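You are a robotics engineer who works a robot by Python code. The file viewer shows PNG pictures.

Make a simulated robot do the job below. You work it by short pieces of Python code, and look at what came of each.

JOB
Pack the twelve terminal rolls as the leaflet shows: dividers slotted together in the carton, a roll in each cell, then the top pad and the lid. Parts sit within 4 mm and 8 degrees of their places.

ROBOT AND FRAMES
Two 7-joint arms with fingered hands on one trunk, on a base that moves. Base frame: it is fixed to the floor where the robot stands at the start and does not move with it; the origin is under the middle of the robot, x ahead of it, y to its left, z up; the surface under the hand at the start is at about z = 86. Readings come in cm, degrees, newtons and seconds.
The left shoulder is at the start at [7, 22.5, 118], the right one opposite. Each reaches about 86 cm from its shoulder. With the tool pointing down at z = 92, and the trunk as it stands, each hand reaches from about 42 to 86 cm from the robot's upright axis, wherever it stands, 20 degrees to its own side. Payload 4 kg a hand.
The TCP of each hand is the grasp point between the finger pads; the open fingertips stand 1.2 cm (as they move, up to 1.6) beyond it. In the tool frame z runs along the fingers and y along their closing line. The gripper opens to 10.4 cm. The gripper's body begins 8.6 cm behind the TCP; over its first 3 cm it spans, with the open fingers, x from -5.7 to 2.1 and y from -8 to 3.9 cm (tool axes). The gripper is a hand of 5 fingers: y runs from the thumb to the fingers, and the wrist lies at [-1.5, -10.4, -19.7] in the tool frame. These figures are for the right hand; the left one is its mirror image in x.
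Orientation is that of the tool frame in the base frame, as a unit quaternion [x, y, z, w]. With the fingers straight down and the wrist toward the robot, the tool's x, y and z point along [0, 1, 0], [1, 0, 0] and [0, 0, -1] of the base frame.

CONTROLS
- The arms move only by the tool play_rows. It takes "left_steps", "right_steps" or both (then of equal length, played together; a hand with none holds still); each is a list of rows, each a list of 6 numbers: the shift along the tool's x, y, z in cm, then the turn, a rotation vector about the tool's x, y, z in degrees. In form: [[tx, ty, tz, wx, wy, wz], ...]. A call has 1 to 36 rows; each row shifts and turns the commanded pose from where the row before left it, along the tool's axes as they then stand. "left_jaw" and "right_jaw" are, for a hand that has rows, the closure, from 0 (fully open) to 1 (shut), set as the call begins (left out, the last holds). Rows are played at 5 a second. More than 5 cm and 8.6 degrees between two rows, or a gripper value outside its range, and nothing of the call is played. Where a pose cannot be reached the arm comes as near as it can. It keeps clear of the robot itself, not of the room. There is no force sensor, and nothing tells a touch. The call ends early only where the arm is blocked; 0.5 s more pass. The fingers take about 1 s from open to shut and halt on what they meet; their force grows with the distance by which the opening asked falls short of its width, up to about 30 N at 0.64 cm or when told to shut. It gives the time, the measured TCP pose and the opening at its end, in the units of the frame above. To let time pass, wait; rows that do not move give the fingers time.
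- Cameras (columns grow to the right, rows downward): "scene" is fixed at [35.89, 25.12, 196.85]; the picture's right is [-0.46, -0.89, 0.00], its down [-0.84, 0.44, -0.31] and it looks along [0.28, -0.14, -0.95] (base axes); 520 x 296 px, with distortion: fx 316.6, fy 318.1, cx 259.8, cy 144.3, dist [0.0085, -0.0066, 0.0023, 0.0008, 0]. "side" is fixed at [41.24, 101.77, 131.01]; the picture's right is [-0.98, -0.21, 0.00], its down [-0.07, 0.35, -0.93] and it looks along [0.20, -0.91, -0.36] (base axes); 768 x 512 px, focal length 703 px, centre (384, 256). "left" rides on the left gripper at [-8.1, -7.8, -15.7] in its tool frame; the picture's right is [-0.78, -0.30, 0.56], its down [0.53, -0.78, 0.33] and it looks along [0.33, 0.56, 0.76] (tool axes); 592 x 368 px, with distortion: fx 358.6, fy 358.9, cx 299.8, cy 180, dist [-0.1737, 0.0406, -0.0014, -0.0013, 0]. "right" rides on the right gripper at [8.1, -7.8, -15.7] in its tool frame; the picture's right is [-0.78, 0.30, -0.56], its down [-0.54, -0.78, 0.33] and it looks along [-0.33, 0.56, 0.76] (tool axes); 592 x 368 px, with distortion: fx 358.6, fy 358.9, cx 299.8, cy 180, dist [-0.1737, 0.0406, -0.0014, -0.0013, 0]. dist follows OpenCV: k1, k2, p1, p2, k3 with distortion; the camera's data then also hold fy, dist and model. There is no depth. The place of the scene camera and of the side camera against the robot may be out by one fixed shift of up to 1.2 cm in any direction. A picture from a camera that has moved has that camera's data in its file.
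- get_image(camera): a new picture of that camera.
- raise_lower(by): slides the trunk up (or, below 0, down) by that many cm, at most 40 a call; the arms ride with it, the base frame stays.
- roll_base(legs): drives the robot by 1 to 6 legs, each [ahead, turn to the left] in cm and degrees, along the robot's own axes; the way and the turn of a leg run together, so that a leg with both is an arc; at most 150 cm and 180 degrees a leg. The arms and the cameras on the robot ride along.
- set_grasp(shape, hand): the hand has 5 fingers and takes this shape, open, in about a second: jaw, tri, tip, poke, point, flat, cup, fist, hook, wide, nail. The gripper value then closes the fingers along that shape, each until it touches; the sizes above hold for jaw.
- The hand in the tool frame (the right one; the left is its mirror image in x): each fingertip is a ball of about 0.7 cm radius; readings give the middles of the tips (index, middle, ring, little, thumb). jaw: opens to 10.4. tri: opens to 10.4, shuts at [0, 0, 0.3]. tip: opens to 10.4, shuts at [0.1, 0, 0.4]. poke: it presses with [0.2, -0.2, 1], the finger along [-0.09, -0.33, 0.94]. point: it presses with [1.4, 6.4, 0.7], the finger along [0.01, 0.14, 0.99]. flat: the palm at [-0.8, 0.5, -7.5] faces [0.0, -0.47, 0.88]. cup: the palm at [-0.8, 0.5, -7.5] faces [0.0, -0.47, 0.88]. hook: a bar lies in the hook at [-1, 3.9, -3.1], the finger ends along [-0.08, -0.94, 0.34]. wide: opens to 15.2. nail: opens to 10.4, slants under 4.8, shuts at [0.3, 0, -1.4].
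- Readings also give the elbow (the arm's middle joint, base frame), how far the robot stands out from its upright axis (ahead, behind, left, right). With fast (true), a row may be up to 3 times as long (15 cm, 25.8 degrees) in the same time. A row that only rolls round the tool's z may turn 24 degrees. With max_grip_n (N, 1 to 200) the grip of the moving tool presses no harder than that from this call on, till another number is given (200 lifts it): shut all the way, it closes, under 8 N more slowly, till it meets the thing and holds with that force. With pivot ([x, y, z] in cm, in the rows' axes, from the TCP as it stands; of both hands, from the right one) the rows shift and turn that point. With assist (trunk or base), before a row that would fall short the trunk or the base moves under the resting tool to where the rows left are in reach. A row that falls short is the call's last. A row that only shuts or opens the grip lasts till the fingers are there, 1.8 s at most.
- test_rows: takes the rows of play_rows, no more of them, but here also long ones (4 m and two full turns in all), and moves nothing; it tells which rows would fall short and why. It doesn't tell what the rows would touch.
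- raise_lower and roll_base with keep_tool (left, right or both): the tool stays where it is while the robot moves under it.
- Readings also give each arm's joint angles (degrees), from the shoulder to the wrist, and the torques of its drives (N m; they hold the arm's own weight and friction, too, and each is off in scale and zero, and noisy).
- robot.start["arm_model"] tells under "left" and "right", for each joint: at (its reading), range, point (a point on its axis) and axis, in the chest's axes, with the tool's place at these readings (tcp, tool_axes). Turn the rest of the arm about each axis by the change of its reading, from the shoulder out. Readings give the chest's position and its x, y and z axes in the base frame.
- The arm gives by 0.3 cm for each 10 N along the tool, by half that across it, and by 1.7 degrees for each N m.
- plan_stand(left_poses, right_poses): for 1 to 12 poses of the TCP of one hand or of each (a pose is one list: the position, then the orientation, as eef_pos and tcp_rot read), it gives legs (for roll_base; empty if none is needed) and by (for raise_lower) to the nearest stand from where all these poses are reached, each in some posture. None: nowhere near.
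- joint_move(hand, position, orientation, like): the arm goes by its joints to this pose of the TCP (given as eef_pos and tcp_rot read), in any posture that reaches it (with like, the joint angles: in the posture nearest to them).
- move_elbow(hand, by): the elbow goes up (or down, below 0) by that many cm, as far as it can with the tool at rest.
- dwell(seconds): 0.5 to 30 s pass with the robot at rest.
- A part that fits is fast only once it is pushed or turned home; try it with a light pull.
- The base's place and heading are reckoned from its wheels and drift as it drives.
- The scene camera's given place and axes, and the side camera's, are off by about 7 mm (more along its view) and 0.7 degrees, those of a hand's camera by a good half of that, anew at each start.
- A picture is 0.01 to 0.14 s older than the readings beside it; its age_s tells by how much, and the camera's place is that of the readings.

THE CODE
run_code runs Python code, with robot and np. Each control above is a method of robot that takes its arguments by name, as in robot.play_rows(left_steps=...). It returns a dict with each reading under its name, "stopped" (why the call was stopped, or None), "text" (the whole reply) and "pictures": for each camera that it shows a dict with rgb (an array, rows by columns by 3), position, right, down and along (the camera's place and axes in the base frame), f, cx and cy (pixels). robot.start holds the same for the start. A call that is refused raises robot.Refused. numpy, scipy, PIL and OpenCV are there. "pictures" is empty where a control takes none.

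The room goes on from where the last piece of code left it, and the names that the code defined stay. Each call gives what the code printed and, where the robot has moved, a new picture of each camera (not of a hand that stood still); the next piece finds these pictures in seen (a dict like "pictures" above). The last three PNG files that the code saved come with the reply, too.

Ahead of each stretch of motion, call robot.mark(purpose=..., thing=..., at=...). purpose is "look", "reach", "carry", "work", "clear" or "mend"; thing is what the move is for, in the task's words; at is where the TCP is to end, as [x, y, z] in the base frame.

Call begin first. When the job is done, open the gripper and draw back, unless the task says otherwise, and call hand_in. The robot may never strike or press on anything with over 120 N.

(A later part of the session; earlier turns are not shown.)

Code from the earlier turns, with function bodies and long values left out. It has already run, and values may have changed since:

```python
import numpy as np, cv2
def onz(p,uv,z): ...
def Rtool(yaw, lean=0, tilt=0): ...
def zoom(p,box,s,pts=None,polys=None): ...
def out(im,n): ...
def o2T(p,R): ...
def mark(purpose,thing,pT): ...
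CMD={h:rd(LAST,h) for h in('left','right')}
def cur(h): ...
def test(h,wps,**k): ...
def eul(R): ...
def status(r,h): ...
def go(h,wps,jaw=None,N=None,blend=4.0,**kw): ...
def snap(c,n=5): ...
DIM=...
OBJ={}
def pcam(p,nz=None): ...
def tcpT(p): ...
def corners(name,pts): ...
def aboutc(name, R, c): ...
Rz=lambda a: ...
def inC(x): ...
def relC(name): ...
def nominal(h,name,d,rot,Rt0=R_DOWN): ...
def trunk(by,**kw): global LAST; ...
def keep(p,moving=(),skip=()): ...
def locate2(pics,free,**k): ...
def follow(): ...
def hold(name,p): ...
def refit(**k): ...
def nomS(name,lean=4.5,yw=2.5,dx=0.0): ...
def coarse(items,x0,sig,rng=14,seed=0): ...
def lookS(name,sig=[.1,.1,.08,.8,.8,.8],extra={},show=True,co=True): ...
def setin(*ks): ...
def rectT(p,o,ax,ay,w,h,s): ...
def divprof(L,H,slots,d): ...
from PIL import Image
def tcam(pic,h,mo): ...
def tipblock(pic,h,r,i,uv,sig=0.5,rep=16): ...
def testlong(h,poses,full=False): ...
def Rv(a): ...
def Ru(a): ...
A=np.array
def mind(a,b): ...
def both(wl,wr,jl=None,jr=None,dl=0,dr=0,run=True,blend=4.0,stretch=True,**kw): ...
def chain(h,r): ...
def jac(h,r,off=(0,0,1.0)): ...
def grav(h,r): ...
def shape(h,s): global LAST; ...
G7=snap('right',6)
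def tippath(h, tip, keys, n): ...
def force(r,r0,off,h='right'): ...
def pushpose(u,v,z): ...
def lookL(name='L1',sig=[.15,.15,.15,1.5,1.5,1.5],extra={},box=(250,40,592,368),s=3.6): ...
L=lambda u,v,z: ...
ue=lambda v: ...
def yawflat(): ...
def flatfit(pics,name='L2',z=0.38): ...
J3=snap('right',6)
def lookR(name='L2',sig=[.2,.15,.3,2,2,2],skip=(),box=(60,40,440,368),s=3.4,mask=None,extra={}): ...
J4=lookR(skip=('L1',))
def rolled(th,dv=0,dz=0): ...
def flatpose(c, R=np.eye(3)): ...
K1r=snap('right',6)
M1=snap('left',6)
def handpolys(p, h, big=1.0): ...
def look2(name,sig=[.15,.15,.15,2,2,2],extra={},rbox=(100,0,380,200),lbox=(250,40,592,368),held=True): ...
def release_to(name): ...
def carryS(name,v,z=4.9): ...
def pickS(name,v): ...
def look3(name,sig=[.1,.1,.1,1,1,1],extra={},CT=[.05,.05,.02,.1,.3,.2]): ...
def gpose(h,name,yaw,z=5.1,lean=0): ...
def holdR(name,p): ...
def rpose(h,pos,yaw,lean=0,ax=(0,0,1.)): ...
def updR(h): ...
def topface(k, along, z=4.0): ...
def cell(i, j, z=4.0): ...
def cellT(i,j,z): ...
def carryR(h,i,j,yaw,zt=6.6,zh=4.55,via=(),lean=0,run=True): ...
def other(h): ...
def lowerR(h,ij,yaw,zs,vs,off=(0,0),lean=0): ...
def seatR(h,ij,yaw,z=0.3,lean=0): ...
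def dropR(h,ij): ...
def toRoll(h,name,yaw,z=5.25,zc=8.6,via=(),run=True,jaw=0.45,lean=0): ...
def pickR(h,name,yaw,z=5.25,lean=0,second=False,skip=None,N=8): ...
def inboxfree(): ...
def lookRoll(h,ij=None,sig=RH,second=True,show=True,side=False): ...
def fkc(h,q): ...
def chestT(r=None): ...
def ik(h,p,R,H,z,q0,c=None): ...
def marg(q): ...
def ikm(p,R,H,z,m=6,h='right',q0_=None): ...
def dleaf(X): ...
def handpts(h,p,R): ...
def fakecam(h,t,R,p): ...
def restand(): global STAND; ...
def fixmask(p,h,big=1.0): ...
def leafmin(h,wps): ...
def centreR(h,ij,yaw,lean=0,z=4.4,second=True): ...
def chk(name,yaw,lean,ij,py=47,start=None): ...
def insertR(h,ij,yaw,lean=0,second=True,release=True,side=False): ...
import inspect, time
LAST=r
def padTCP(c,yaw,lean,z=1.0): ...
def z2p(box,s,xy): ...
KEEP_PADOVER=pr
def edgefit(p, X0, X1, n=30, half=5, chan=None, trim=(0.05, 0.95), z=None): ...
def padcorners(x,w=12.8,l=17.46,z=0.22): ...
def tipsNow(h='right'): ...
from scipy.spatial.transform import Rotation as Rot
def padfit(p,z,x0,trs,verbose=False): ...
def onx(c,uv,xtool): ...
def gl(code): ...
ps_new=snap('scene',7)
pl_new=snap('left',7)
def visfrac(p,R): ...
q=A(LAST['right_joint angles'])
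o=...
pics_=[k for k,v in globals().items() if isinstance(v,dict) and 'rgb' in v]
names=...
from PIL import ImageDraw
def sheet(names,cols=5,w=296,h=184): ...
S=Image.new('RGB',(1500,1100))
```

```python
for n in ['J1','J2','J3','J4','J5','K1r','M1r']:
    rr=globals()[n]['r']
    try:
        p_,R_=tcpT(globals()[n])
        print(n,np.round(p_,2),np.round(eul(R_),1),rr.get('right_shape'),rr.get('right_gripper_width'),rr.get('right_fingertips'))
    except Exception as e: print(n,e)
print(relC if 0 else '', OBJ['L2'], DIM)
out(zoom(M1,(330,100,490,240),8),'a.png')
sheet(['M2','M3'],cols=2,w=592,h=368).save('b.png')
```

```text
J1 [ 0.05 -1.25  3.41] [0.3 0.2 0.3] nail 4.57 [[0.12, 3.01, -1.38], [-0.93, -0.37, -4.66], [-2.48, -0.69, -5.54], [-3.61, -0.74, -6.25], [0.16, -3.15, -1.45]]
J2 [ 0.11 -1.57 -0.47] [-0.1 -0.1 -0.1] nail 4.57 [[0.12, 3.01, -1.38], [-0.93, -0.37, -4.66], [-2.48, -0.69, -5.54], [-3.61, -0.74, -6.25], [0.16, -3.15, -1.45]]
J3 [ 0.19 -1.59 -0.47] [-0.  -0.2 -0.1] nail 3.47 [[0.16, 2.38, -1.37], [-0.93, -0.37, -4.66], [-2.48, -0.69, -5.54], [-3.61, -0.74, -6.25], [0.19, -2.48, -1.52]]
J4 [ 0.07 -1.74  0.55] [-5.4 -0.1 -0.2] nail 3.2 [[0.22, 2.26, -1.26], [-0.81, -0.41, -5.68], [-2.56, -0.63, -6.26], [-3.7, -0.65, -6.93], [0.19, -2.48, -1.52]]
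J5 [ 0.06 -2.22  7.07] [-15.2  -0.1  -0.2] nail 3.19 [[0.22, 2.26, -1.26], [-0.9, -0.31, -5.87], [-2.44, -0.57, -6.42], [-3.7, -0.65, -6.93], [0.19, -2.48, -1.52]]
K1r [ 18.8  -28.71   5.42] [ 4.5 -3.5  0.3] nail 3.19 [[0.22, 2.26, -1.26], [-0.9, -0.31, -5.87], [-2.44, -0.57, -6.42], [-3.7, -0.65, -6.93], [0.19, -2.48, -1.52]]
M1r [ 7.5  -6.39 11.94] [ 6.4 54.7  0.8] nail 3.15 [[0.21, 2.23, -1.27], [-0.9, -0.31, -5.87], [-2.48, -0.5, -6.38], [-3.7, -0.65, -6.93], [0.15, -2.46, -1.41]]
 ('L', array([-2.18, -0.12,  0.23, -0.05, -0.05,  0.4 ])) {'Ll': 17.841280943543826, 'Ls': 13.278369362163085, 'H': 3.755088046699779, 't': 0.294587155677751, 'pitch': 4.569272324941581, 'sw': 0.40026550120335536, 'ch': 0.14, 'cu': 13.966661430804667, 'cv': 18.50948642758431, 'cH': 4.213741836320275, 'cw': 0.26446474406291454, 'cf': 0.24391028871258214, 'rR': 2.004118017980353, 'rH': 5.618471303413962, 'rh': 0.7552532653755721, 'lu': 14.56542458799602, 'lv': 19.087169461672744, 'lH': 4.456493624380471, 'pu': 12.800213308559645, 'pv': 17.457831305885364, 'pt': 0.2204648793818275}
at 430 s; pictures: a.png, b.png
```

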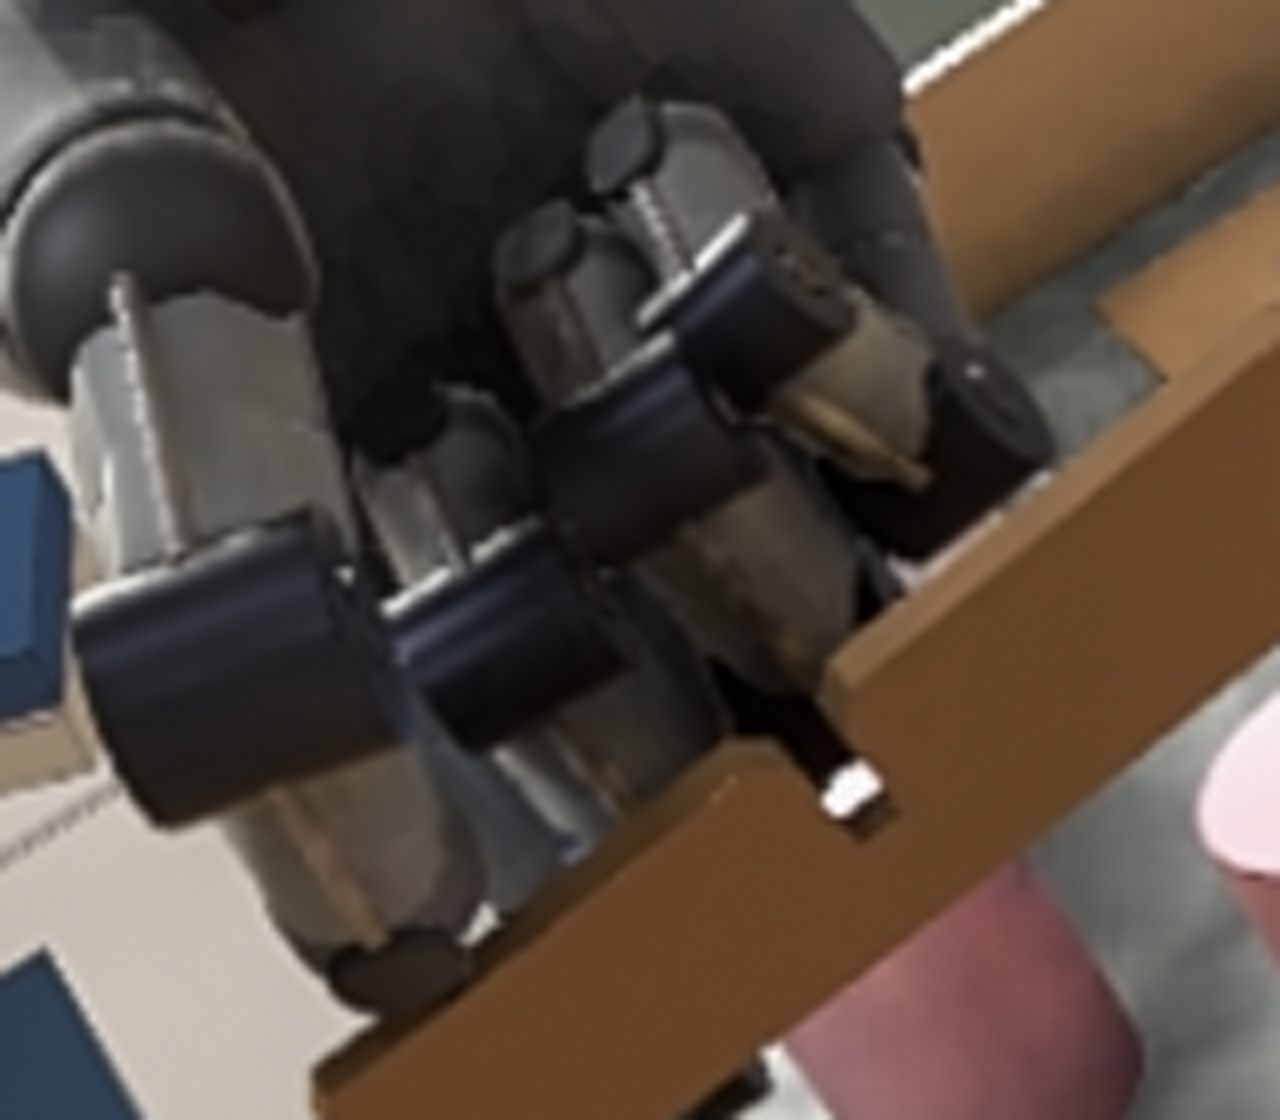

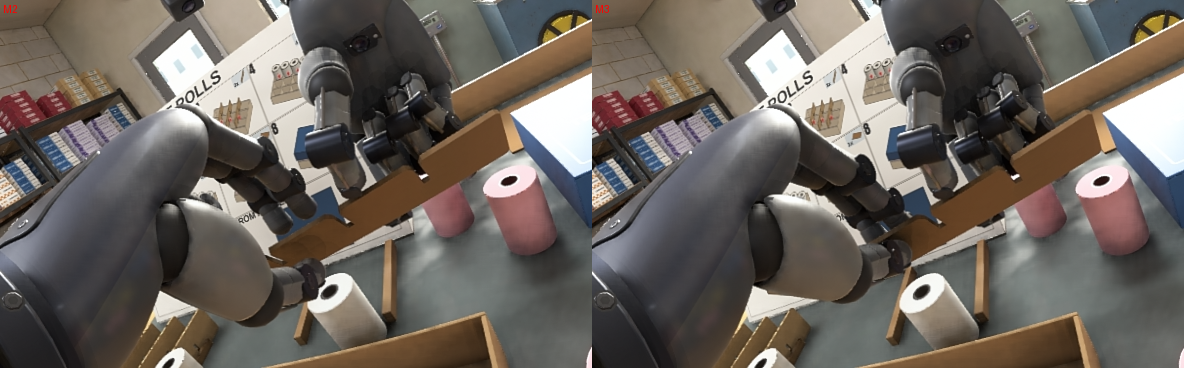

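```python
from scipy.optimize import least_squares
def ontool(p,uv,axis,val):
    c=pcam(p); a0,R_=tcpT(p)
    a=(onz(c,uv,a0[2]-3)-a0)@R_; b=(onz(c,uv,a0[2]+5)-a0)@R_
    t=(val-a[axis])/(b[axis]-a[axis]); return a+t*(b-a)
bx=(250,130)
for nm,xy,ax,val in [('thumb IP disc',(95,615),0,1.15),('idx DIP disc',(245,112),0,1.0),('thumb lip',(98,478),2,-0.75),('thumb lip2',(102,455),2,-0.75),('idx lip',(197,222),2,-0.72),('idx lip2',(212,240),2,-0.72)]:
    print(nm,np.round(ontool(J3,z2p(bx,3.3,xy),ax,val),2))
RNG={h:A(robot.start['arm_model'][h]['range']) for h in('left','right')}
def ikc(h,p,R,q0,q3=None,m=5,w3=0.02):
    lo,hi=RNG[h][:,0]+m,RNG[h][:,1]-m
    def f(q):
        t,Rm,P=fkc(h,q)
        e=np.r_[t-p,np.degrees(Rot.from_matrix(Rm@R.T).as_rotvec())*0.3]
        return np.r_[e,0 if q3 is None else w3*(q[2]-q3)]
    s=least_squares(f,np.clip(q0,lo+0.1,hi-0.1),bounds=(lo,hi),max_nfev=60)
    t,Rm,P=fkc(h,s.x)
    return s.x,np.linalg.norm(f(s.x)[:6]),P
qR0=A([60,40,-95,70,-130,40,-110.]); qL0=A([60,40,-95,70,130,-40,-100.])
print('left now',LAST['left_joint angles'],np.round(fkc('left',A(LAST['left_joint angles']))[2][3],1))
for d in (48,52,56):
  for zr in (-51,-46):
    for h,q0,sg in (('right',qR0,-1),('left',qL0,1)):
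        for yaw in (0,10,90):
            p=A([d,sg*10,zr]) if yaw<45 else A([d-sg*10,0,zr])
            q,e,P=ikc(h,p,Rtool(-sg*yaw),q0,q3=-95)
            print(d,zr,h,yaw,np.round(q),round(e,2),'elbow',np.round(P[3]))
```

```text
thumb IP disc [ 1.15 -5.   -3.06]
idx DIP disc [ 1.    3.39 -2.27]
thumb lip [ 0.59 -2.61 -0.75]
thumb lip2 [ 0.65 -2.27 -0.75]
idx lip [ 0.4   2.14 -0.72]
idx lip2 [ 0.03  2.   -0.72]
left now [78.6, 47.4, -100.8, 91.5, 138.5, -39.8, -76.6] [30.2 45.4 -5.1]
48 -51 right 0 [  77.   20. -135.   97. -159.   57.  -58.] 0.51 elbow [ 37. -32.  -8.]
48 -51 right 10 [  72.   27. -125.   96. -159.   51.  -78.] 1.28 elbow [ 35. -36. -10.]
48 -51 right 90 [  75.    6. -142.   50. -159.  -28. -122.] 3.22 elbow [ 38. -25. -10.]
48 -51 left 0 [  -4.  -10.  -12.   97.  159.   59. -167.] 0.79 elbow [  7.  16. -32.]
48 -51 left 10 [  75.   28. -142.   97.  159.   44.  -38.] 4.93 elbow [35. 37. -9.]
48 -51 left 90 [ 50.  30. -95.  94.  70. -35. -29.] 0.0 elbow [ 29.  37. -19.]
48 -46 right 0 [  72.   30. -118.  106. -159.   65.  -74.] 0.26 elbow [ 35. -38. -10.]
48 -46 right 10 [  70.   34. -115.  105. -159.   58.  -87.] 0.61 elbow [ 33. -40. -10.]
48 -46 right 90 [  83.    9. -142.   60. -159.  -26. -120.] 3.31 elbow [ 39. -26.  -6.]
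48 -46 left 0 [  -3.  -10.  -14.  105.  159.   69. -167.] 0.96 elbow [  7.  16. -32.]
48 -46 left 10 [  81.   33. -142.  106.  159.   46.  -40.] 5.7 elbow [35. 39. -6.]
48 -46 left 90 [ 55.  33. -95. 102.  69. -39. -23.] 0.0 elbow [ 31.  39. -17.]
52 -51 right 0 [  69.   25. -119.   90. -159.   55.  -75.] 0.29 elbow [ 35. -35. -12.]
52 -51 right 10 [  65.   29. -113.   90. -159.   48.  -90.] 0.62 elbow [ 34. -37. -13.]
52 -51 right 90 [  71.    2. -142.   36. -159.  -36. -120.] 4.07 elbow [ 38. -23. -12.]
52 -51 left 0 [   3.  -11.  -10.   90.  159.   58. -167.] 0.94 elbow [ 11.  16. -32.]
52 -51 left 10 [  77.   26. -142.   89.  159.   36.  -34.] 5.01 elbow [36. 36. -9.]
52 -51 left 90 [ 53.  27. -95.  86.  80. -35. -39.] 0.0 elbow [ 31.  36. -18.]
52 -46 right 0 [  63.   32. -103.   98. -159.   63.  -88.] 0.08 elbow [ 33. -38. -14.]
52 -46 right 10 [  60.   35.  -99.   99. -159.   56. -101.] 0.08 elbow [ 31. -40. -14.]
52 -46 right 90 [  79.    6. -142.   47. -159.  -33. -119.] 4.0 elbow [ 39. -25.  -8.]
52 -46 left 0 [   4.  -11.  -12.   98.  159.   68. -167.] 1.16 elbow [ 11.  16. -32.]
52 -46 left 10 [  83.   30. -142.   98.  159.   37.  -36.] 5.8 elbow [36. 38. -5.]
52 -46 left 90 [ 58.  30. -95.  94.  79. -38. -31.] 0.0 elbow [ 32.  37. -16.]
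56 -51 right 0 [  60.   26. -104.   82. -159.   53.  -90.] 0.09 elbow [ 33. -35. -16.]
56 -51 right 10 [  56.   29.  -97.   82. -159.   47. -104.] 0.05 elbow [ 32. -37. -17.]
56 -51 right 90 [  67.   -1. -142.   23. -159.  -40. -119.] 5.24 elbow [ 37. -21. -14.]
56 -51 left 0 [  10.  -12.   -7.   82.  159.   57. -167.] 1.02 elbow [ 15.  15. -31.]
56 -51 left 10 [  78.   23. -142.   80.  159.   27.  -30.] 4.93 elbow [37. 34. -8.]
56 -51 left 90 [ 55.  24. -95.  77.  91. -36. -49.] 0.0 elbow [ 32.  34. -18.]
56 -46 right 0 [  59.   30.  -95.   90. -157.   61.  -97.] 0.0 elbow [ 32. -37. -15.]
56 -46 right 10 [  60.   32.  -95.   90. -155.   53. -107.] 0.0 elbow [ 32. -38. -15.]
56 -46 right 90 [  75.    2. -142.   32. -159.  -40. -117.] 4.87 elbow [ 38. -22. -10.]
56 -46 left 0 [  83.   28. -142.   90.  159.   33.  -26.] 7.17 elbow [36. 37. -5.]
56 -46 left 10 [  84.   27. -142.   89.  159.   27.  -32.] 5.73 elbow [37. 36. -5.]
56 -46 left 90 [ 60.  27. -95.  85.  89. -39. -41.] 0.0 elbow [ 33.  36. -15.]
at 430 s; pictures: none, as the robot has not moved
```

```python
rs_=np.random.RandomState(0)
def iksols(h,p,R,q3=-95,n=14,m=5,w3=0.02):
    S=[]
    for i in range(n):
        q0=A([60,35,q3,85,rs_.uniform(-160,160),rs_.uniform(-100,100),rs_.uniform(-165,165)])
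        q,e,P=ikc(h,p,R,q0,q3=q3,m=m,w3=w3)
        if e<0.15 and abs(q[2]-q3)<25 and not any(np.abs(q-s[0]).max()<10 for s in S): S.append((q,e,P))
    return S
t0=time.time()
for d,zr in ((52,-51),(56,-51)):
    for h,sg in (('right',-1),('left',1)):
        for yaw in (0,15,45,90):
            p=A([d,sg*10,zr]) if yaw<60 else A([d+sg*9,0,zr])
            for q,e,P in iksols(h,p,Rtool(-sg*yaw),n=8):
                print(d,zr,h,yaw,np.round(q),round(e,2),'elbow',np.round(P[3]))
print(time.time()-t0)
```

```text
52 -51 right 0 [ 51.  30. -95.  90.  14. -60.  87.] 0.0 elbow [ 30. -37. -19.]
52 -51 right 15 [ 52.  33. -95.  90.  17. -48.  73.] 0.0 elbow [ 29. -39. -18.]
52 -51 right 45 [ 54.  36. -95.  85.  45. -28.  24.] 0.0 elbow [ 29. -40. -16.]
52 -51 right 45 [  54.   36.  -95.   85. -135.   28. -156.] 0.0 elbow [ 29. -40. -16.]
52 -51 right 90 [ 53.  26. -95.  84.  83. -35. -41.] 0.0 elbow [ 31. -35. -18.]
52 -51 right 90 [ 54.  26. -95.  84. -97.  35. 139.] 0.0 elbow [ 31. -35. -18.]
52 -51 left 0 [ 51.  30. -95.  91.  14. -60.  88.] 0.0 elbow [ 30.  37. -19.]
52 -51 left 15 [ 52.  33. -95.  91.  17. -48.  73.] 0.0 elbow [ 29.  39. -18.]
52 -51 left 45 [  54.   36.  -95.   85. -135.   28. -156.] 0.0 elbow [ 29.  40. -16.]
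52 -51 left 45 [ 54.  36. -95.  85.  45. -28.  24.] 0.0 elbow [ 29.  40. -16.]
56 -51 right 0 [ 54.  27. -95.  82.  18. -55.  84.] 0.0 elbow [ 31. -36. -18.]
56 -51 right 0 [  60.   26. -104.   82. -159.   53.  -90.] 0.09 elbow [ 33. -35. -16.]
56 -51 right 15 [ 55.  30. -95.  82.  22. -44.  68.] 0.0 elbow [ 31. -37. -17.]
56 -51 right 15 [  55.   30.  -95.   82. -158.   44. -112.] 0.0 elbow [ 31. -37. -17.]
56 -51 right 45 [ 57.  32. -95.  75.  58. -26.  12.] 0.0 elbow [ 31. -38. -16.]
56 -51 right 45 [  57.   32.  -96.   75. -122.   25. -167.] 0.01 elbow [ 31. -38. -16.]
56 -51 right 90 [ 56.  23. -95.  75.  94. -37. -51.] 0.0 elbow [ 33. -33. -18.]
56 -51 right 90 [ 56.  23. -95.  75. -87.  37. 129.] 0.0 elbow [ 33. -33. -18.]
56 -51 left 0 [ 54.  27. -95.  82.  18. -55.  84.] 0.0 elbow [ 31.  36. -18.]
56 -51 left 0 [  60.   26. -104.   82. -159.   53.  -90.] 0.09 elbow [ 33.  35. -16.]
56 -51 left 15 [ 55.  30. -95.  82.  22. -44.  68.] 0.0 elbow [ 31.  37. -17.]
56 -51 left 15 [  55.   30.  -95.   82. -158.   44. -112.] 0.0 elbow [ 31.  37. -17.]
56 -51 left 45 [ 57.  32. -95.  75.  58. -26.  12.] 0.0 elbow [ 31.  38. -16.]
56 -51 left 45 [  57.   32.  -96.   76. -122.   25. -167.] 0.01 elbow [ 31.  38. -16.]
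10.736010313034058
at 430 s; pictures: none, as the robot has not moved
```

```python
S=Image.new('RGB',(1500,1000))
for i,n in enumerate(['J2','J3','J5']):
    z_=zoom(globals()[n],(240,150,340,350),5)
    S.paste(z_ if not isinstance(z_,np.ndarray) else Image.fromarray(z_),(i*500,0))
S.save('a.png')
S=Image.new('RGB',(1500,1000))
for i,n in enumerate(['J2','J3','J5']):
    for j,bx in enumerate([(298,170,348,220),(268,248,318,298)]):
        if n=='J2' : bx=[(302,160,352,210),(262,262,312,312)][j]
        z_=zoom(globals()[n],bx,10)
        z_=z_ if not isinstance(z_,np.ndarray) else Image.fromarray(z_)
        z_=Image.fromarray(np.clip((np.asarray(z_,float)/255)**0.6*300,0,255).astype(np.uint8))
        S.paste(z_,(i*500,j*500))
S.save('b.png')
out(zoom(K1r,(0,0,592,368),2.2),'c.png')
```

```text
at 430 s; pictures: a.png, b.png, c.png
```

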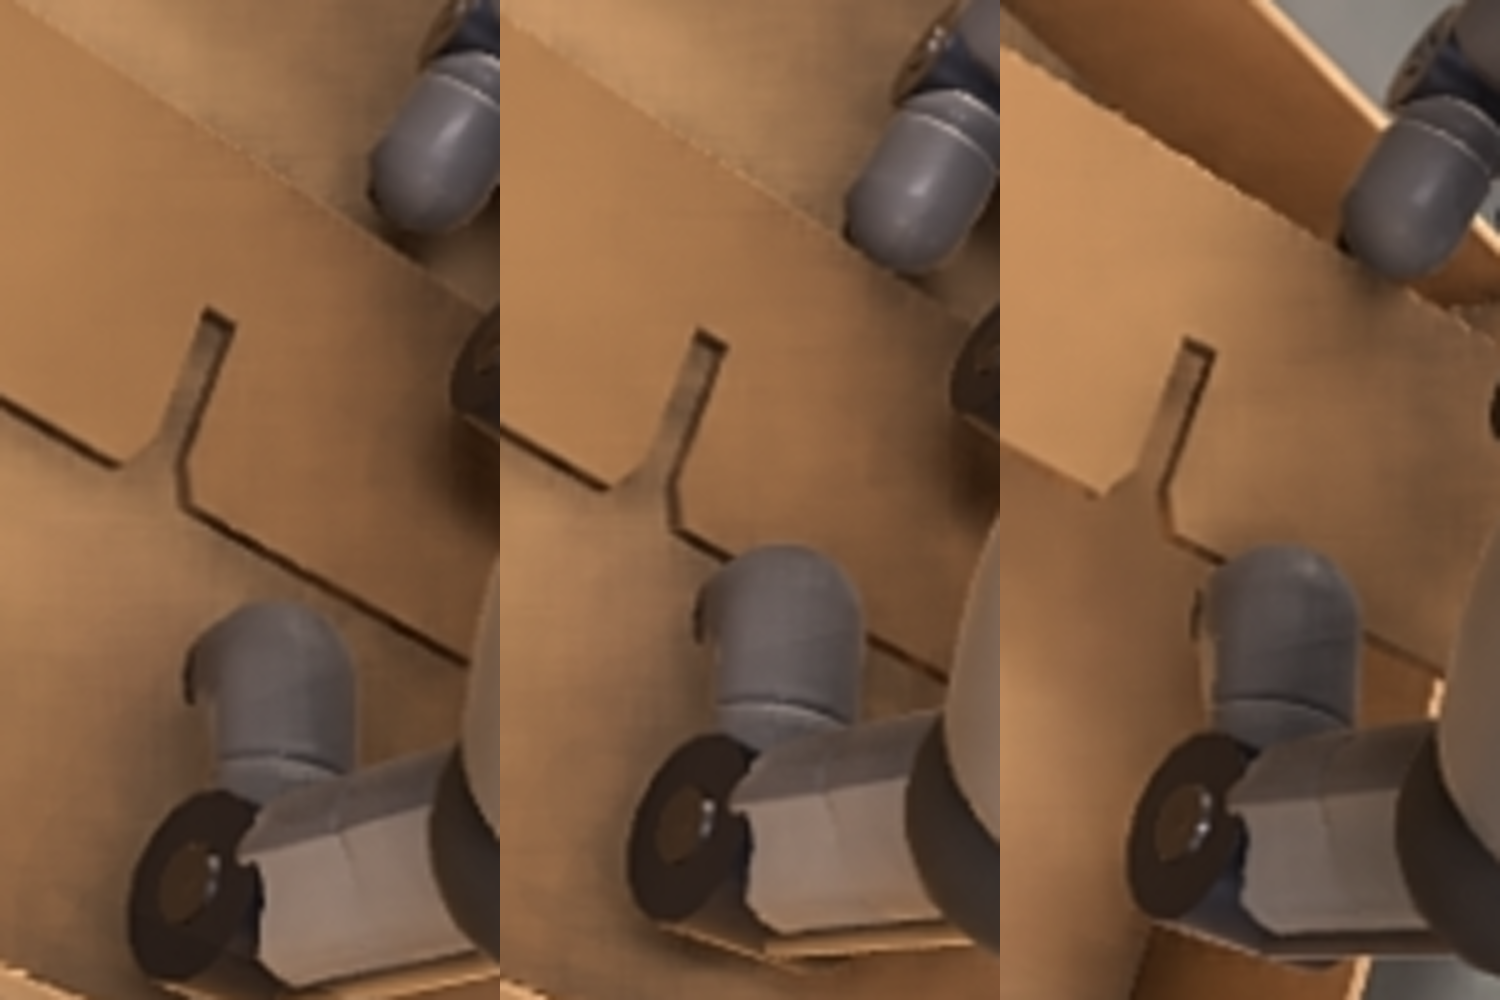

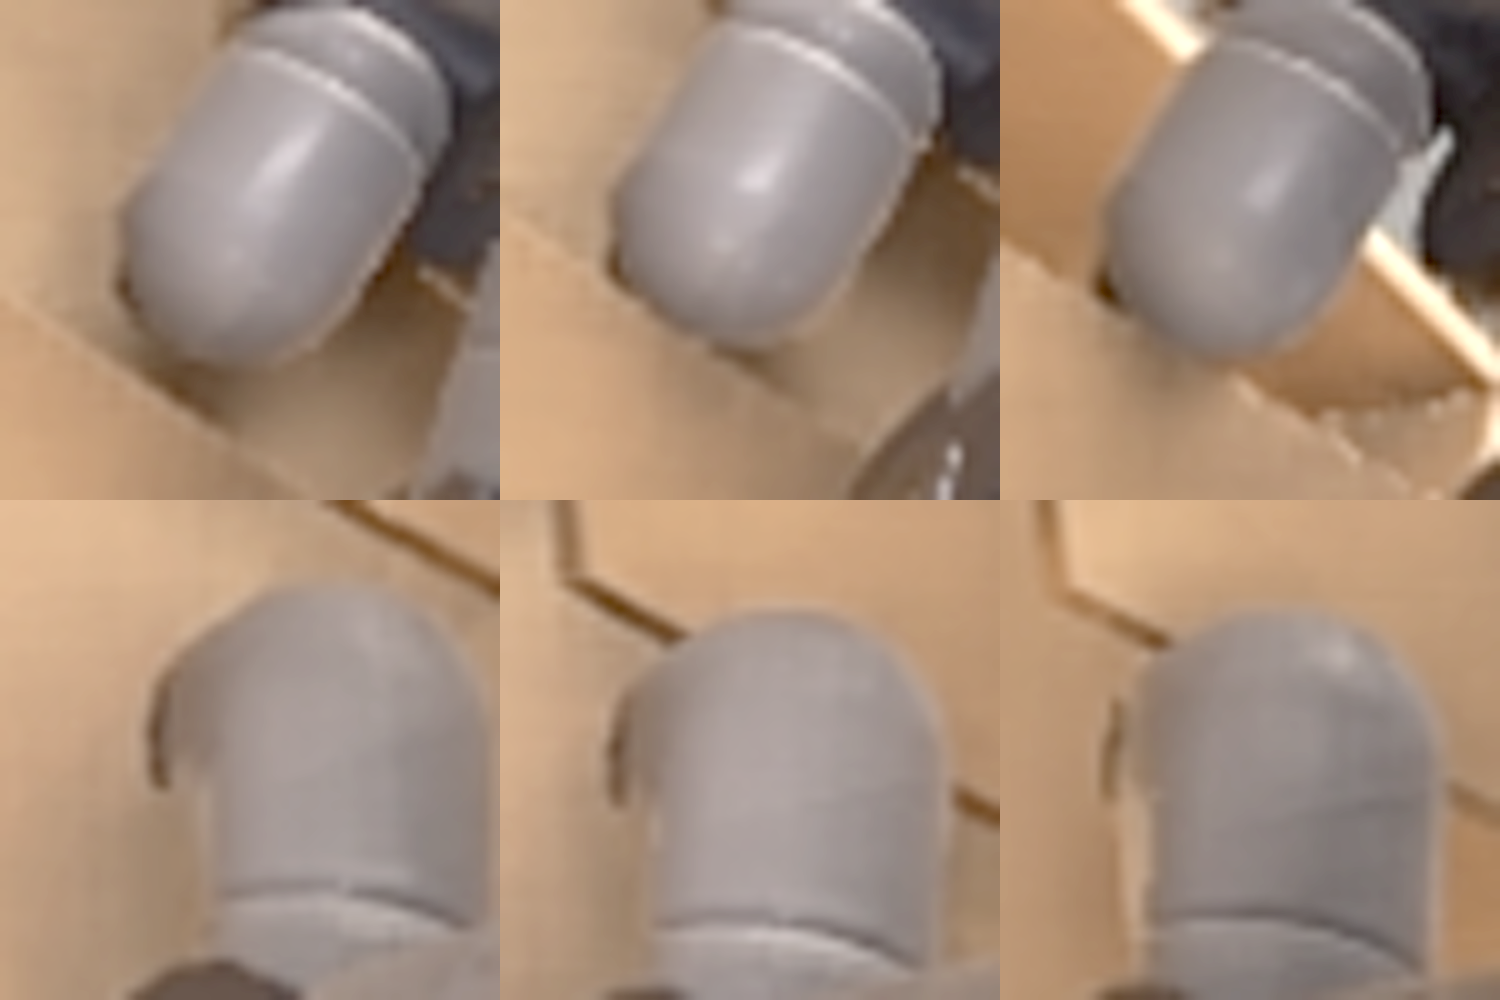

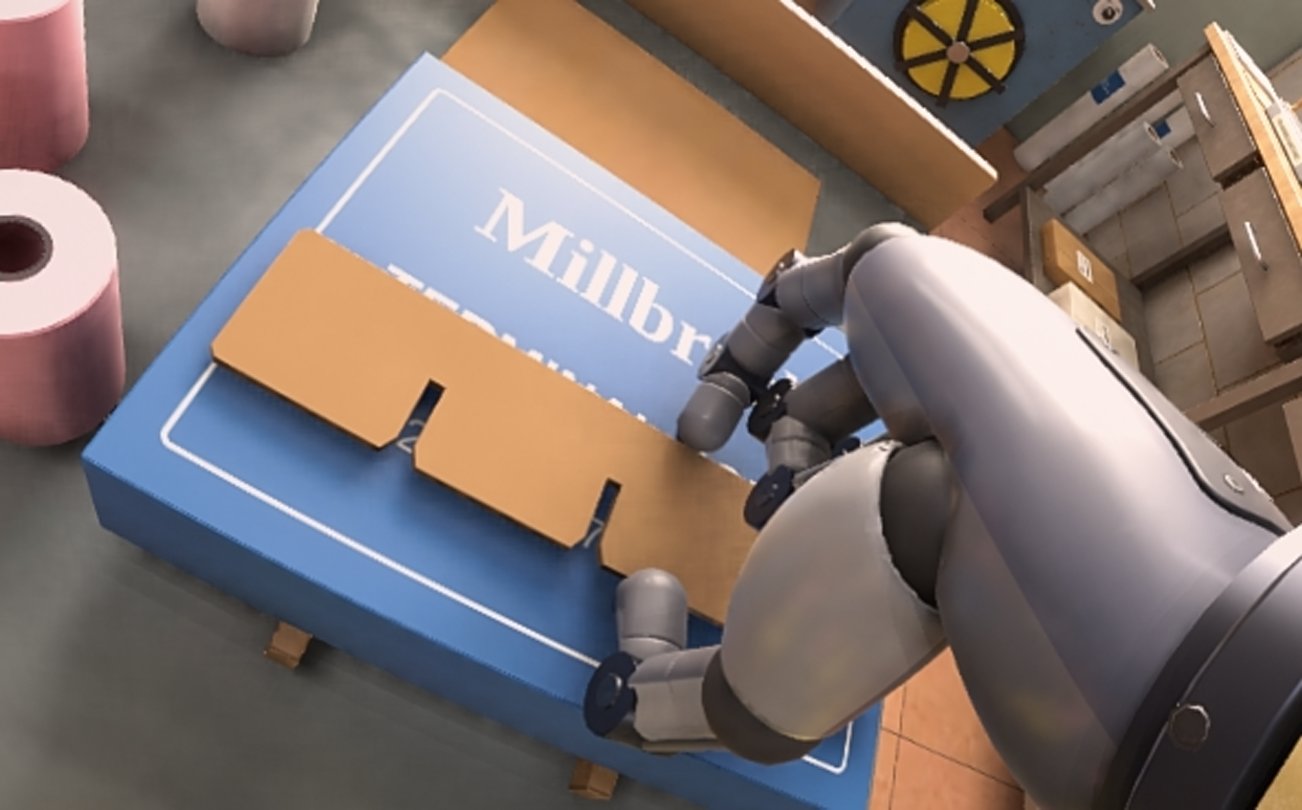

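```python
pd_=snap('side',5)
out(zoom(pd_,(384,0,768,256),3.2),'a.png')
c=pcam(pd_)
def onv(c,uv,v):
    a=A(c['position']); b=onz(c,uv,a[2]-10) 
    d=b-a
    return a+d*(v-a[1])/d[1]
print(c['position'])
for nm,xy in [('bench edge',(400,117)),('bench edge',(480,125)),('leg foot',(579,376)),('sealer red top',(465,72)),('sealer red bottom',(400,112))]:
    print(nm,np.round(onv(c,xy,-146),1),np.round(onv(c,xy,-160),1))
out(zoom(KEEP_PADOVER,(420,0,592,184),5),'b.png')
```

```text
[-33.83  81.85  43.74]
bench edge [  75.  -146.    -0.6] [  81.7 -160.    -3.4]
bench edge [  44.9 -146.    -0.8] [  49.7 -160.    -3.6]
leg foot [   2.6 -146.   -87.1] [   4.9 -160.   -95.2]
sealer red top [  51.2 -146.    16.4] [  56.4 -160.    14.7]
sealer red bottom [  75.1 -146.     1.1] [  81.8 -160.    -1.5]
at 430 s; pictures: a.png, b.png
```

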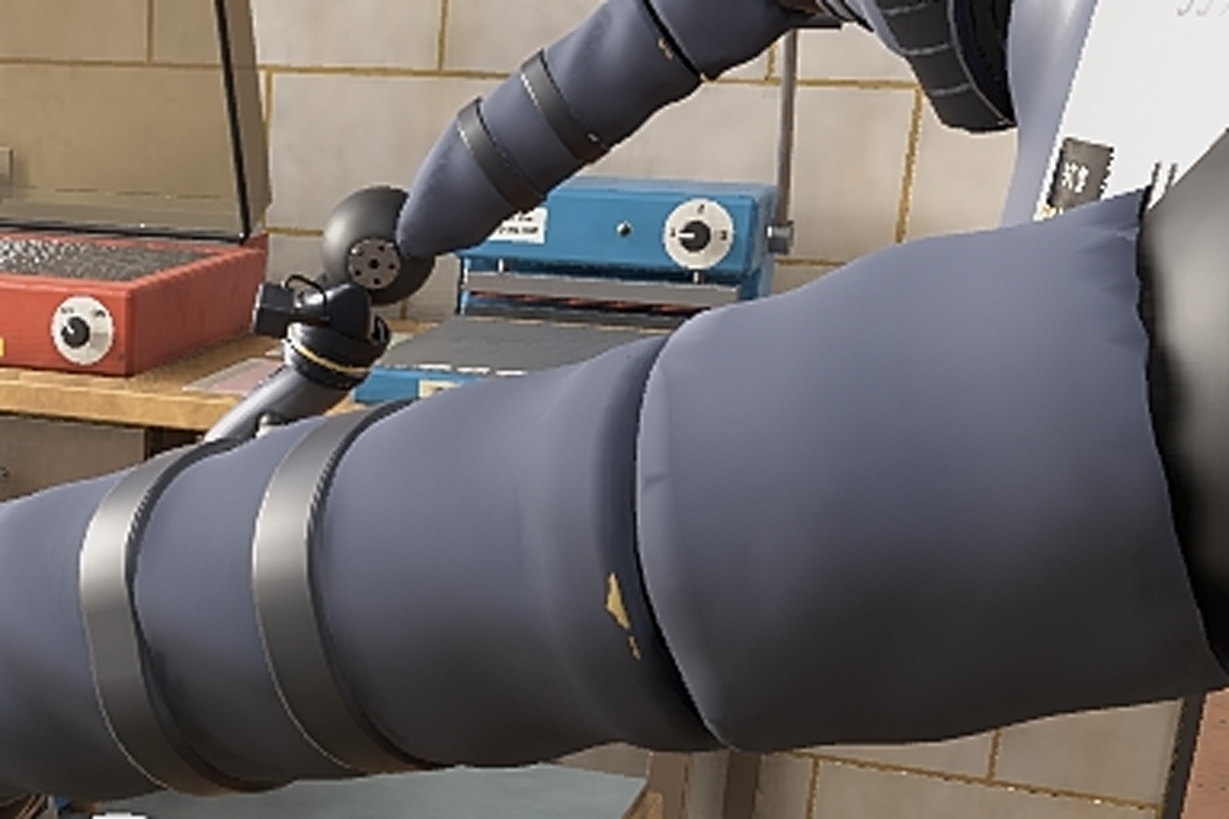

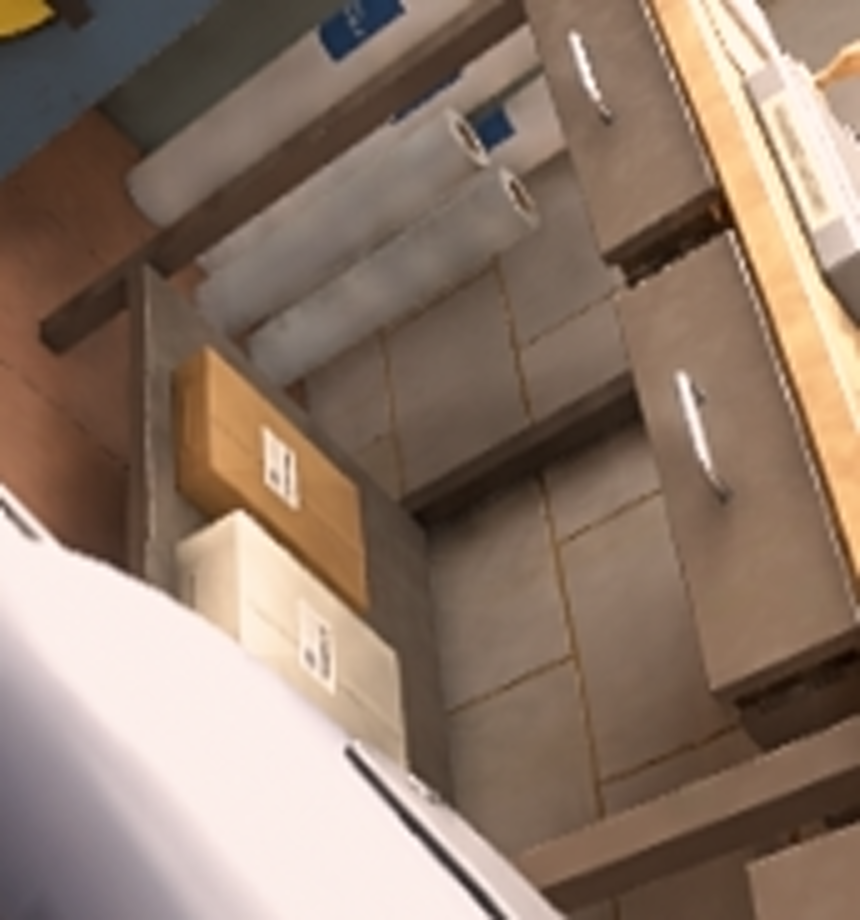

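```python
cl=pcam(pl_new); Cl=A(cl['position']); print(Cl)
def rayT(c,uv):
    a=A(c['position']); b=onz(c,uv,a[2]-10); d=b-a; return d/np.linalg.norm(d)
def T2c(p,R,r=None):
    c0,Rc=chestT(r); return (A(p)-c0)@Rc, Rc.T@R
def c2T(p,R,r=None):
    c0,Rc=chestT(r); return c0+Rc@A(p), Rc@R
for uv,dist in (((380,70),19),((400,90),18),((420,80),19)):
    d=rayT(cl,uv); X=Cl+dist*d
    yaw=np.degrees(np.arctan2(d[1],d[0]))+90; lean=np.degrees(np.arcsin(-d[2]))
    Rr=Rtool(yaw,lean); tcp=X+1.0*Rr[:,2]
    pc,Rc=T2c(tcp,Rr)
    q,e,P=ikc('right',pc,Rc,A([70,20,-95,100,-135,50,-115.]),q3=-95)
    hl=handpts('left',*cur('left')); hr=handpts('right',tcp,Rr)
    print(uv,np.round(tcp,1),round(yaw),round(lean),np.round(Rr[:,0]@d,3),np.round(q),round(e,2),'min dist',np.linalg.norm(hl[:,None]-hr[None],axis=2).min().round(1), len(hl))
```

```text
[-15.68  28.22  24.2 ]
(380, 70) [-7.7 14.3 14. ] 30 29 -1.0 [  69.   28.  -95.  124. -156.   69.  -66.] 0.0 min dist 3.5 6
(400, 90) [-8.8 15.6 13.4] 29 34 -1.0 [  72.   26. -100.  123. -159.   65.  -57.] 0.28 min dist 2.7 6
(420, 80) [-9.3 14.4 12.7] 25 34 -1.0 [  83.   22. -113.  125. -159.   67.  -41.] 0.74 min dist 4.1 6
at 430 s; pictures: none, as the robot has not moved
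```

```python
pR_,RR_=c2T(A([57,-16,-30.]),Rtool(12))
print(pR_,eul(RR_))
wps=[(A([16,-44,12.]),Rtool(2,0,7),4.8),(pR_,RR_,4.8)]
print(leafmin('right',wps))
if test('right',wps):
    mark('mend','top pad',pR_)
    r=go('right',wps)
    print(r['stands out'],r['right_elbow'],r['left_elbow'],r['chest position'],r['robot x, y, heading'])
```

```text
[14.77  1.63 12.98] [ 0.01  0.   40.05]
[48.4, 47.0, 44.9, 42.6, 38.6, 34.3, 30.1, 26.1, 22.3, 19.0, 16.3, 14.7, 14.4, 14.8, 15.1, 15.3, 15.4]
17 rows: every row is in reach
right t 433.9 at [14.8   1.77 12.65] rot [ 0.1   0.06 40.27] err [ 0.03  0.14 -0.33] [0.03 0.1  0.22] w 11.85 elbow [  3. -38.  34.] q [67.3, 46.7, -79.5, 106.4, -135.4, 63.9, -126.4]  
[65.3, 27.0, 52.8, 52.3] [47.85, -23.47, 121.08] [28.74, 65.27, 124.96] [9.4, 13.95, 129.9] [9.71, 13.97, 12.9]
at 434 s; pictures: scene, right, side
```

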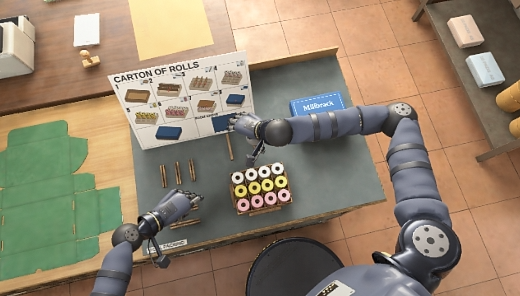

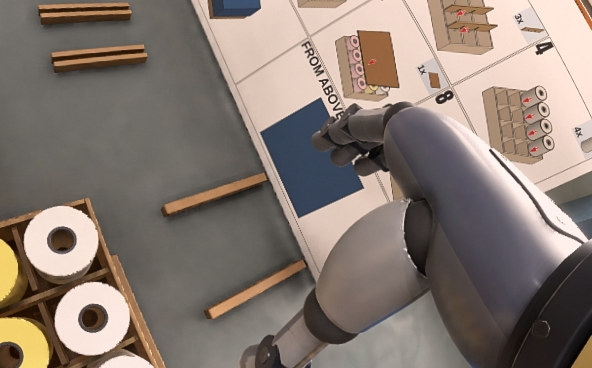

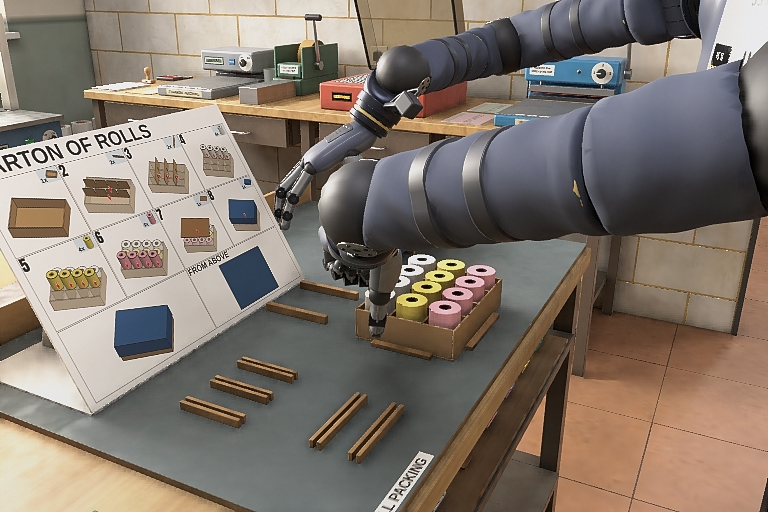

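```python
def chestO(r): return A(r['chest position']),A(r['chest axes']).T
def ride(r0,r1):
    c0,Ra=chestO(r0); c1,Rb_=chestO(r1)
    for h in('left','right'):
        p,R=CMD[h][0],CMD[h][1]
        new=(c1+Rb_@(Ra.T@(p-c0)),Rb_@Ra.T@R)
        CMD[h]=new if isinstance(CMD[h],tuple) else list(new)
def simlegs(x,legs):
    x=A(x,float).copy()
    for a,t in legs:
        h=np.radians(x[2]); tr=np.radians(t)
        if abs(t)<1e-6: x[:2]+=a*A([np.cos(h),np.sin(h)])
        else:
            Rr=a/tr; x[:2]+=Rr*A([np.sin(h+tr)-np.sin(h),-np.cos(h+tr)+np.cos(h)])
        x[2]+=t
    return x
def baseT(r=None):
    r=r or LAST
    x,y,hd=r['robot x, y, heading']
    p,R=o2T(A([x,y,0.]),Rz(hd)); return A([p[0],p[1],np.degrees(np.arctan2(R[1,0],R[0,0]))])
print(type(CMD['right']),len(CMD['right']),baseT(), Rz(10).shape)
x_=baseT(); goal=A([-9,-102.8,36.]); Rr=27
def res_(z):
    return simlegs(x_,[[0,z[0]],[z[1],0],[np.radians(goal[2]-x_[2]-z[0])*Rr,goal[2]-x_[2]-z[0]]])[:2]-goal[:2]
z_=least_squares(res_,[-124,68]).x
legs=[[0,round(z_[0],1)],[round(z_[1],1),0],[round(np.radians(goal[2]-x_[2]-z_[0])*Rr,1),round(goal[2]-x_[2]-z_[0],1)]]
print(legs,simlegs(x_,legs),simlegs(x_,legs[:2]))
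```

```text
<class 'tuple'> 2 [-42.75 -10.94  28.01] (3, 3)
[[0, np.float64(-125.6)], [np.float64(67.0), 0], [np.float64(63.0), np.float64(133.6)]] [  -8.94 -102.78   36.01] [-51.61 -77.36 -97.59]
at 434 s; pictures: none, as the robot has not moved
```

```python
r0=LAST
pm=simlegs(x_,legs); mark('mend','top pad',A([pm[0]+57*np.cos(np.radians(36))+16*np.sin(np.radians(36)),pm[1]+57*np.sin(np.radians(36))-16*np.cos(np.radians(36)),13]))
r=robot.roll_base(legs=[[float(a),float(b)] for a,b in legs]); ride(r0,r); LAST=r
print(r['stopped'],r['t'],baseT(),r['stands out'])
print(cur('right')[0],cur('left')[0]); status(r,'right'); status(r,'left')
pr=snap('right',5); pl=snap('left',5); ps=snap('scene',5)
out(zoom(pr,(0,0,592,368),2),'a.png'); out(zoom(pl,(0,0,592,368),2),'b.png')
```

```text
stopped in leg 1: the robot was blocked (the scanner: something stands in the base's way); the commanded pose is now the measured one 443.0 [-43.27 -10.68 -79.89] [65.3, 27.0, 52.7, 52.2]
[-48.5  -70.01  12.98] [-24.27 -59.58  12.02]
right t 443.0 at [-48.46 -69.94  12.74] rot [  0.12   0.11 -67.78] err [ 0.04  0.07 -0.24] [ 0.14 -0.07 -0.19] w 11.85 elbow [-82. -47.  34.] q [67.3, 46.6, -79.5, 106.4, -135.5, 64.3, -126.0] STOP stopped in leg 1: the robot was blocked (the scanner: something stands in the base's way); the commanded pose is now the measured one
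left t 443.0 at [-24.32 -59.57  12.05] rot [  -0.01  -17.74 -166.94] err [-0.06  0.01  0.03] [ 0.08 -0.08  0.11] w 4.96 elbow [  7. -33.  38.] q [78.6, 47.4, -100.6, 91.5, 138.4, -39.9, -76.5] STOP stopped in leg 1: the robot was blocked (the scanner: something stands in the base's way); the commanded pose is now the measured one
at 443 s; pictures: scene, right, left, side, a.png, b.png
```

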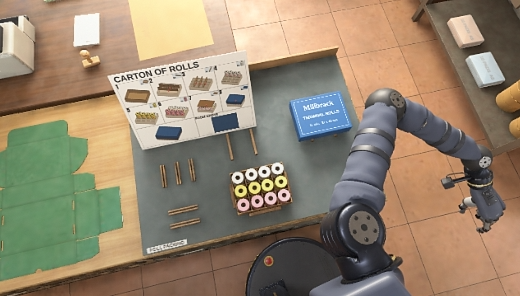

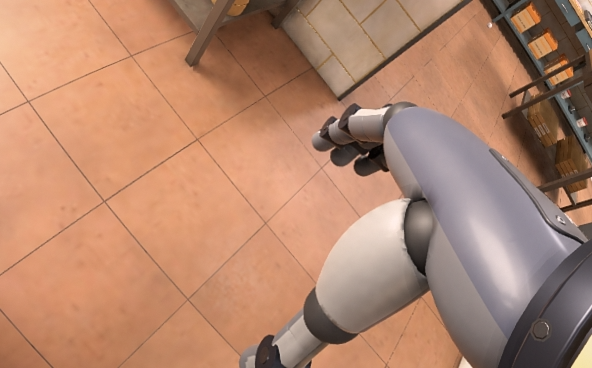

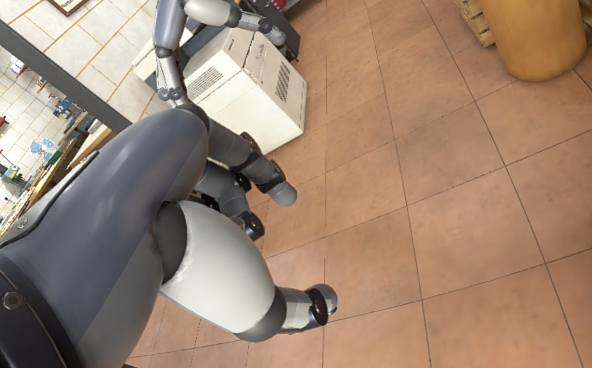

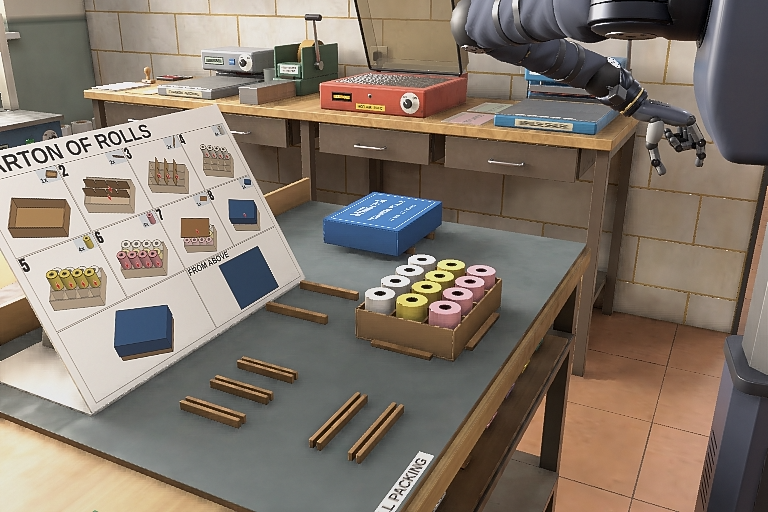

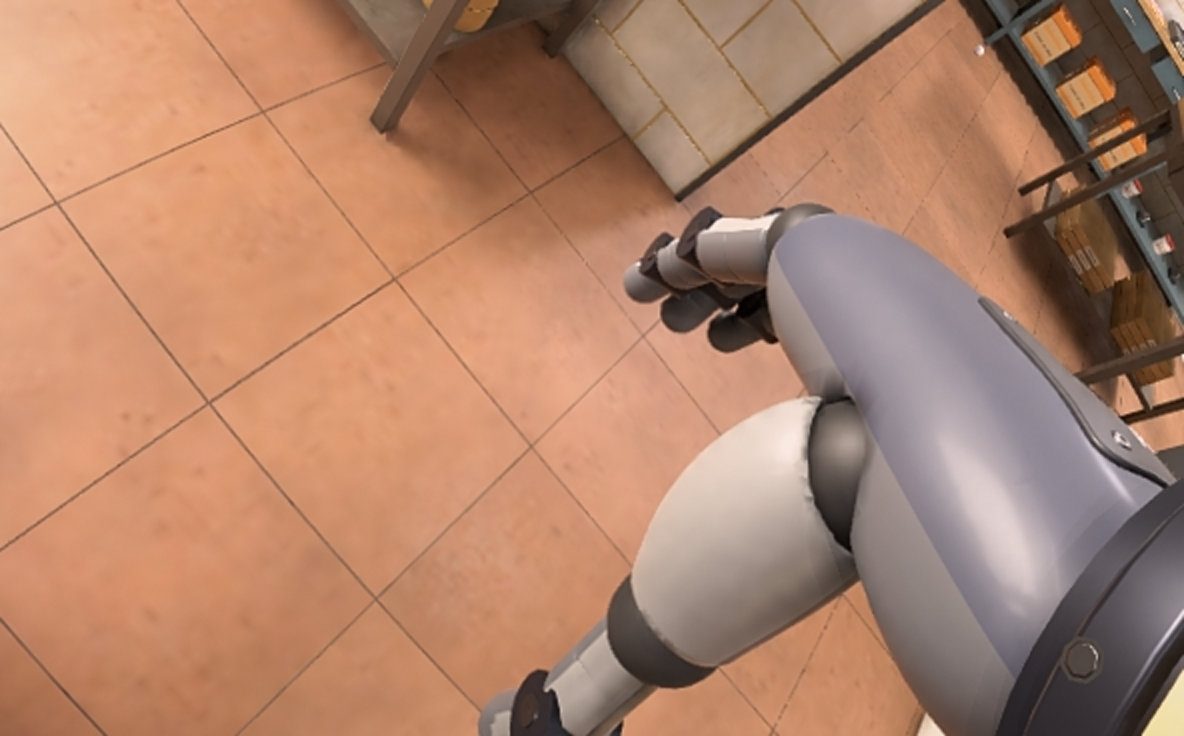

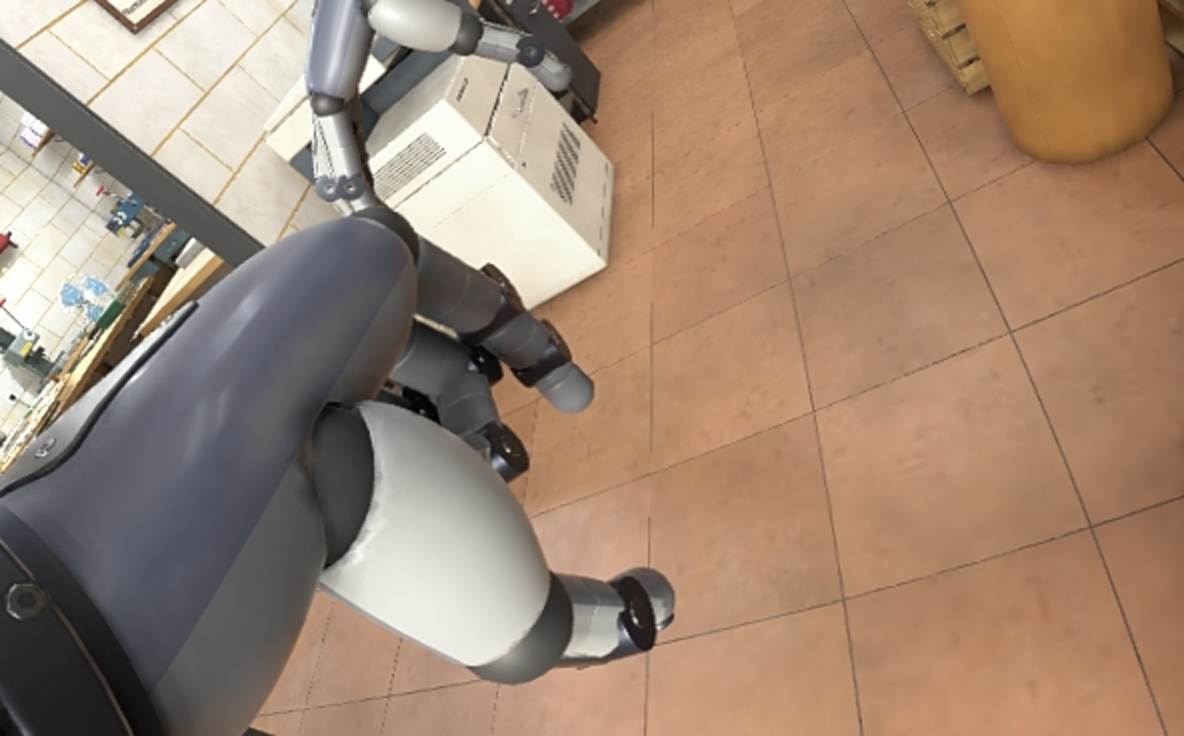

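```python
print(r['text'][:600])
out(zoom(ps,(200,200,420,296),6),'a.png')
out(zoom(ps_new,(200,200,420,296),6),'b.png')
out(zoom(G7,(0,150,300,368),4),'c.png')
```

```text
t: 443.0
left_eef_pos: [14.83, -37.78, 99.0]
left_tcp_rot: [-0.686, 0.711, 0.111, -0.107]
left_gripper_width: 4.96
left_shape: tip
left_fingertips: [[0.01, 3.29, 0.34], [0.89, -0.42, -4.73], [2.49, -0.69, -5.49], [3.59, -0.85, -6.13], [0.05, -3.3, 0.36]]
left_joint angles: [78.6, 47.4, -100.6, 91.5, 138.4, -39.9, -76.5]
left_joint torques: [12.7, 1.69, 5.28, -0.2, 0.43, 0.05, 0.07]
left_elbow: [52.21, -19.64, 124.87]
right_eef_pos: [-11.18, -41.5, 99.69]
right_tcp_rot: [0.998, 0.062, 0.001, -0.001]
right_gripper_width: 11.85
right_shape: wide
right_fingertips: [[0.6, 6.58, -0.14], [-1.08, 6.6,
at 443 s; pictures: a.png, b.png, c.png
```

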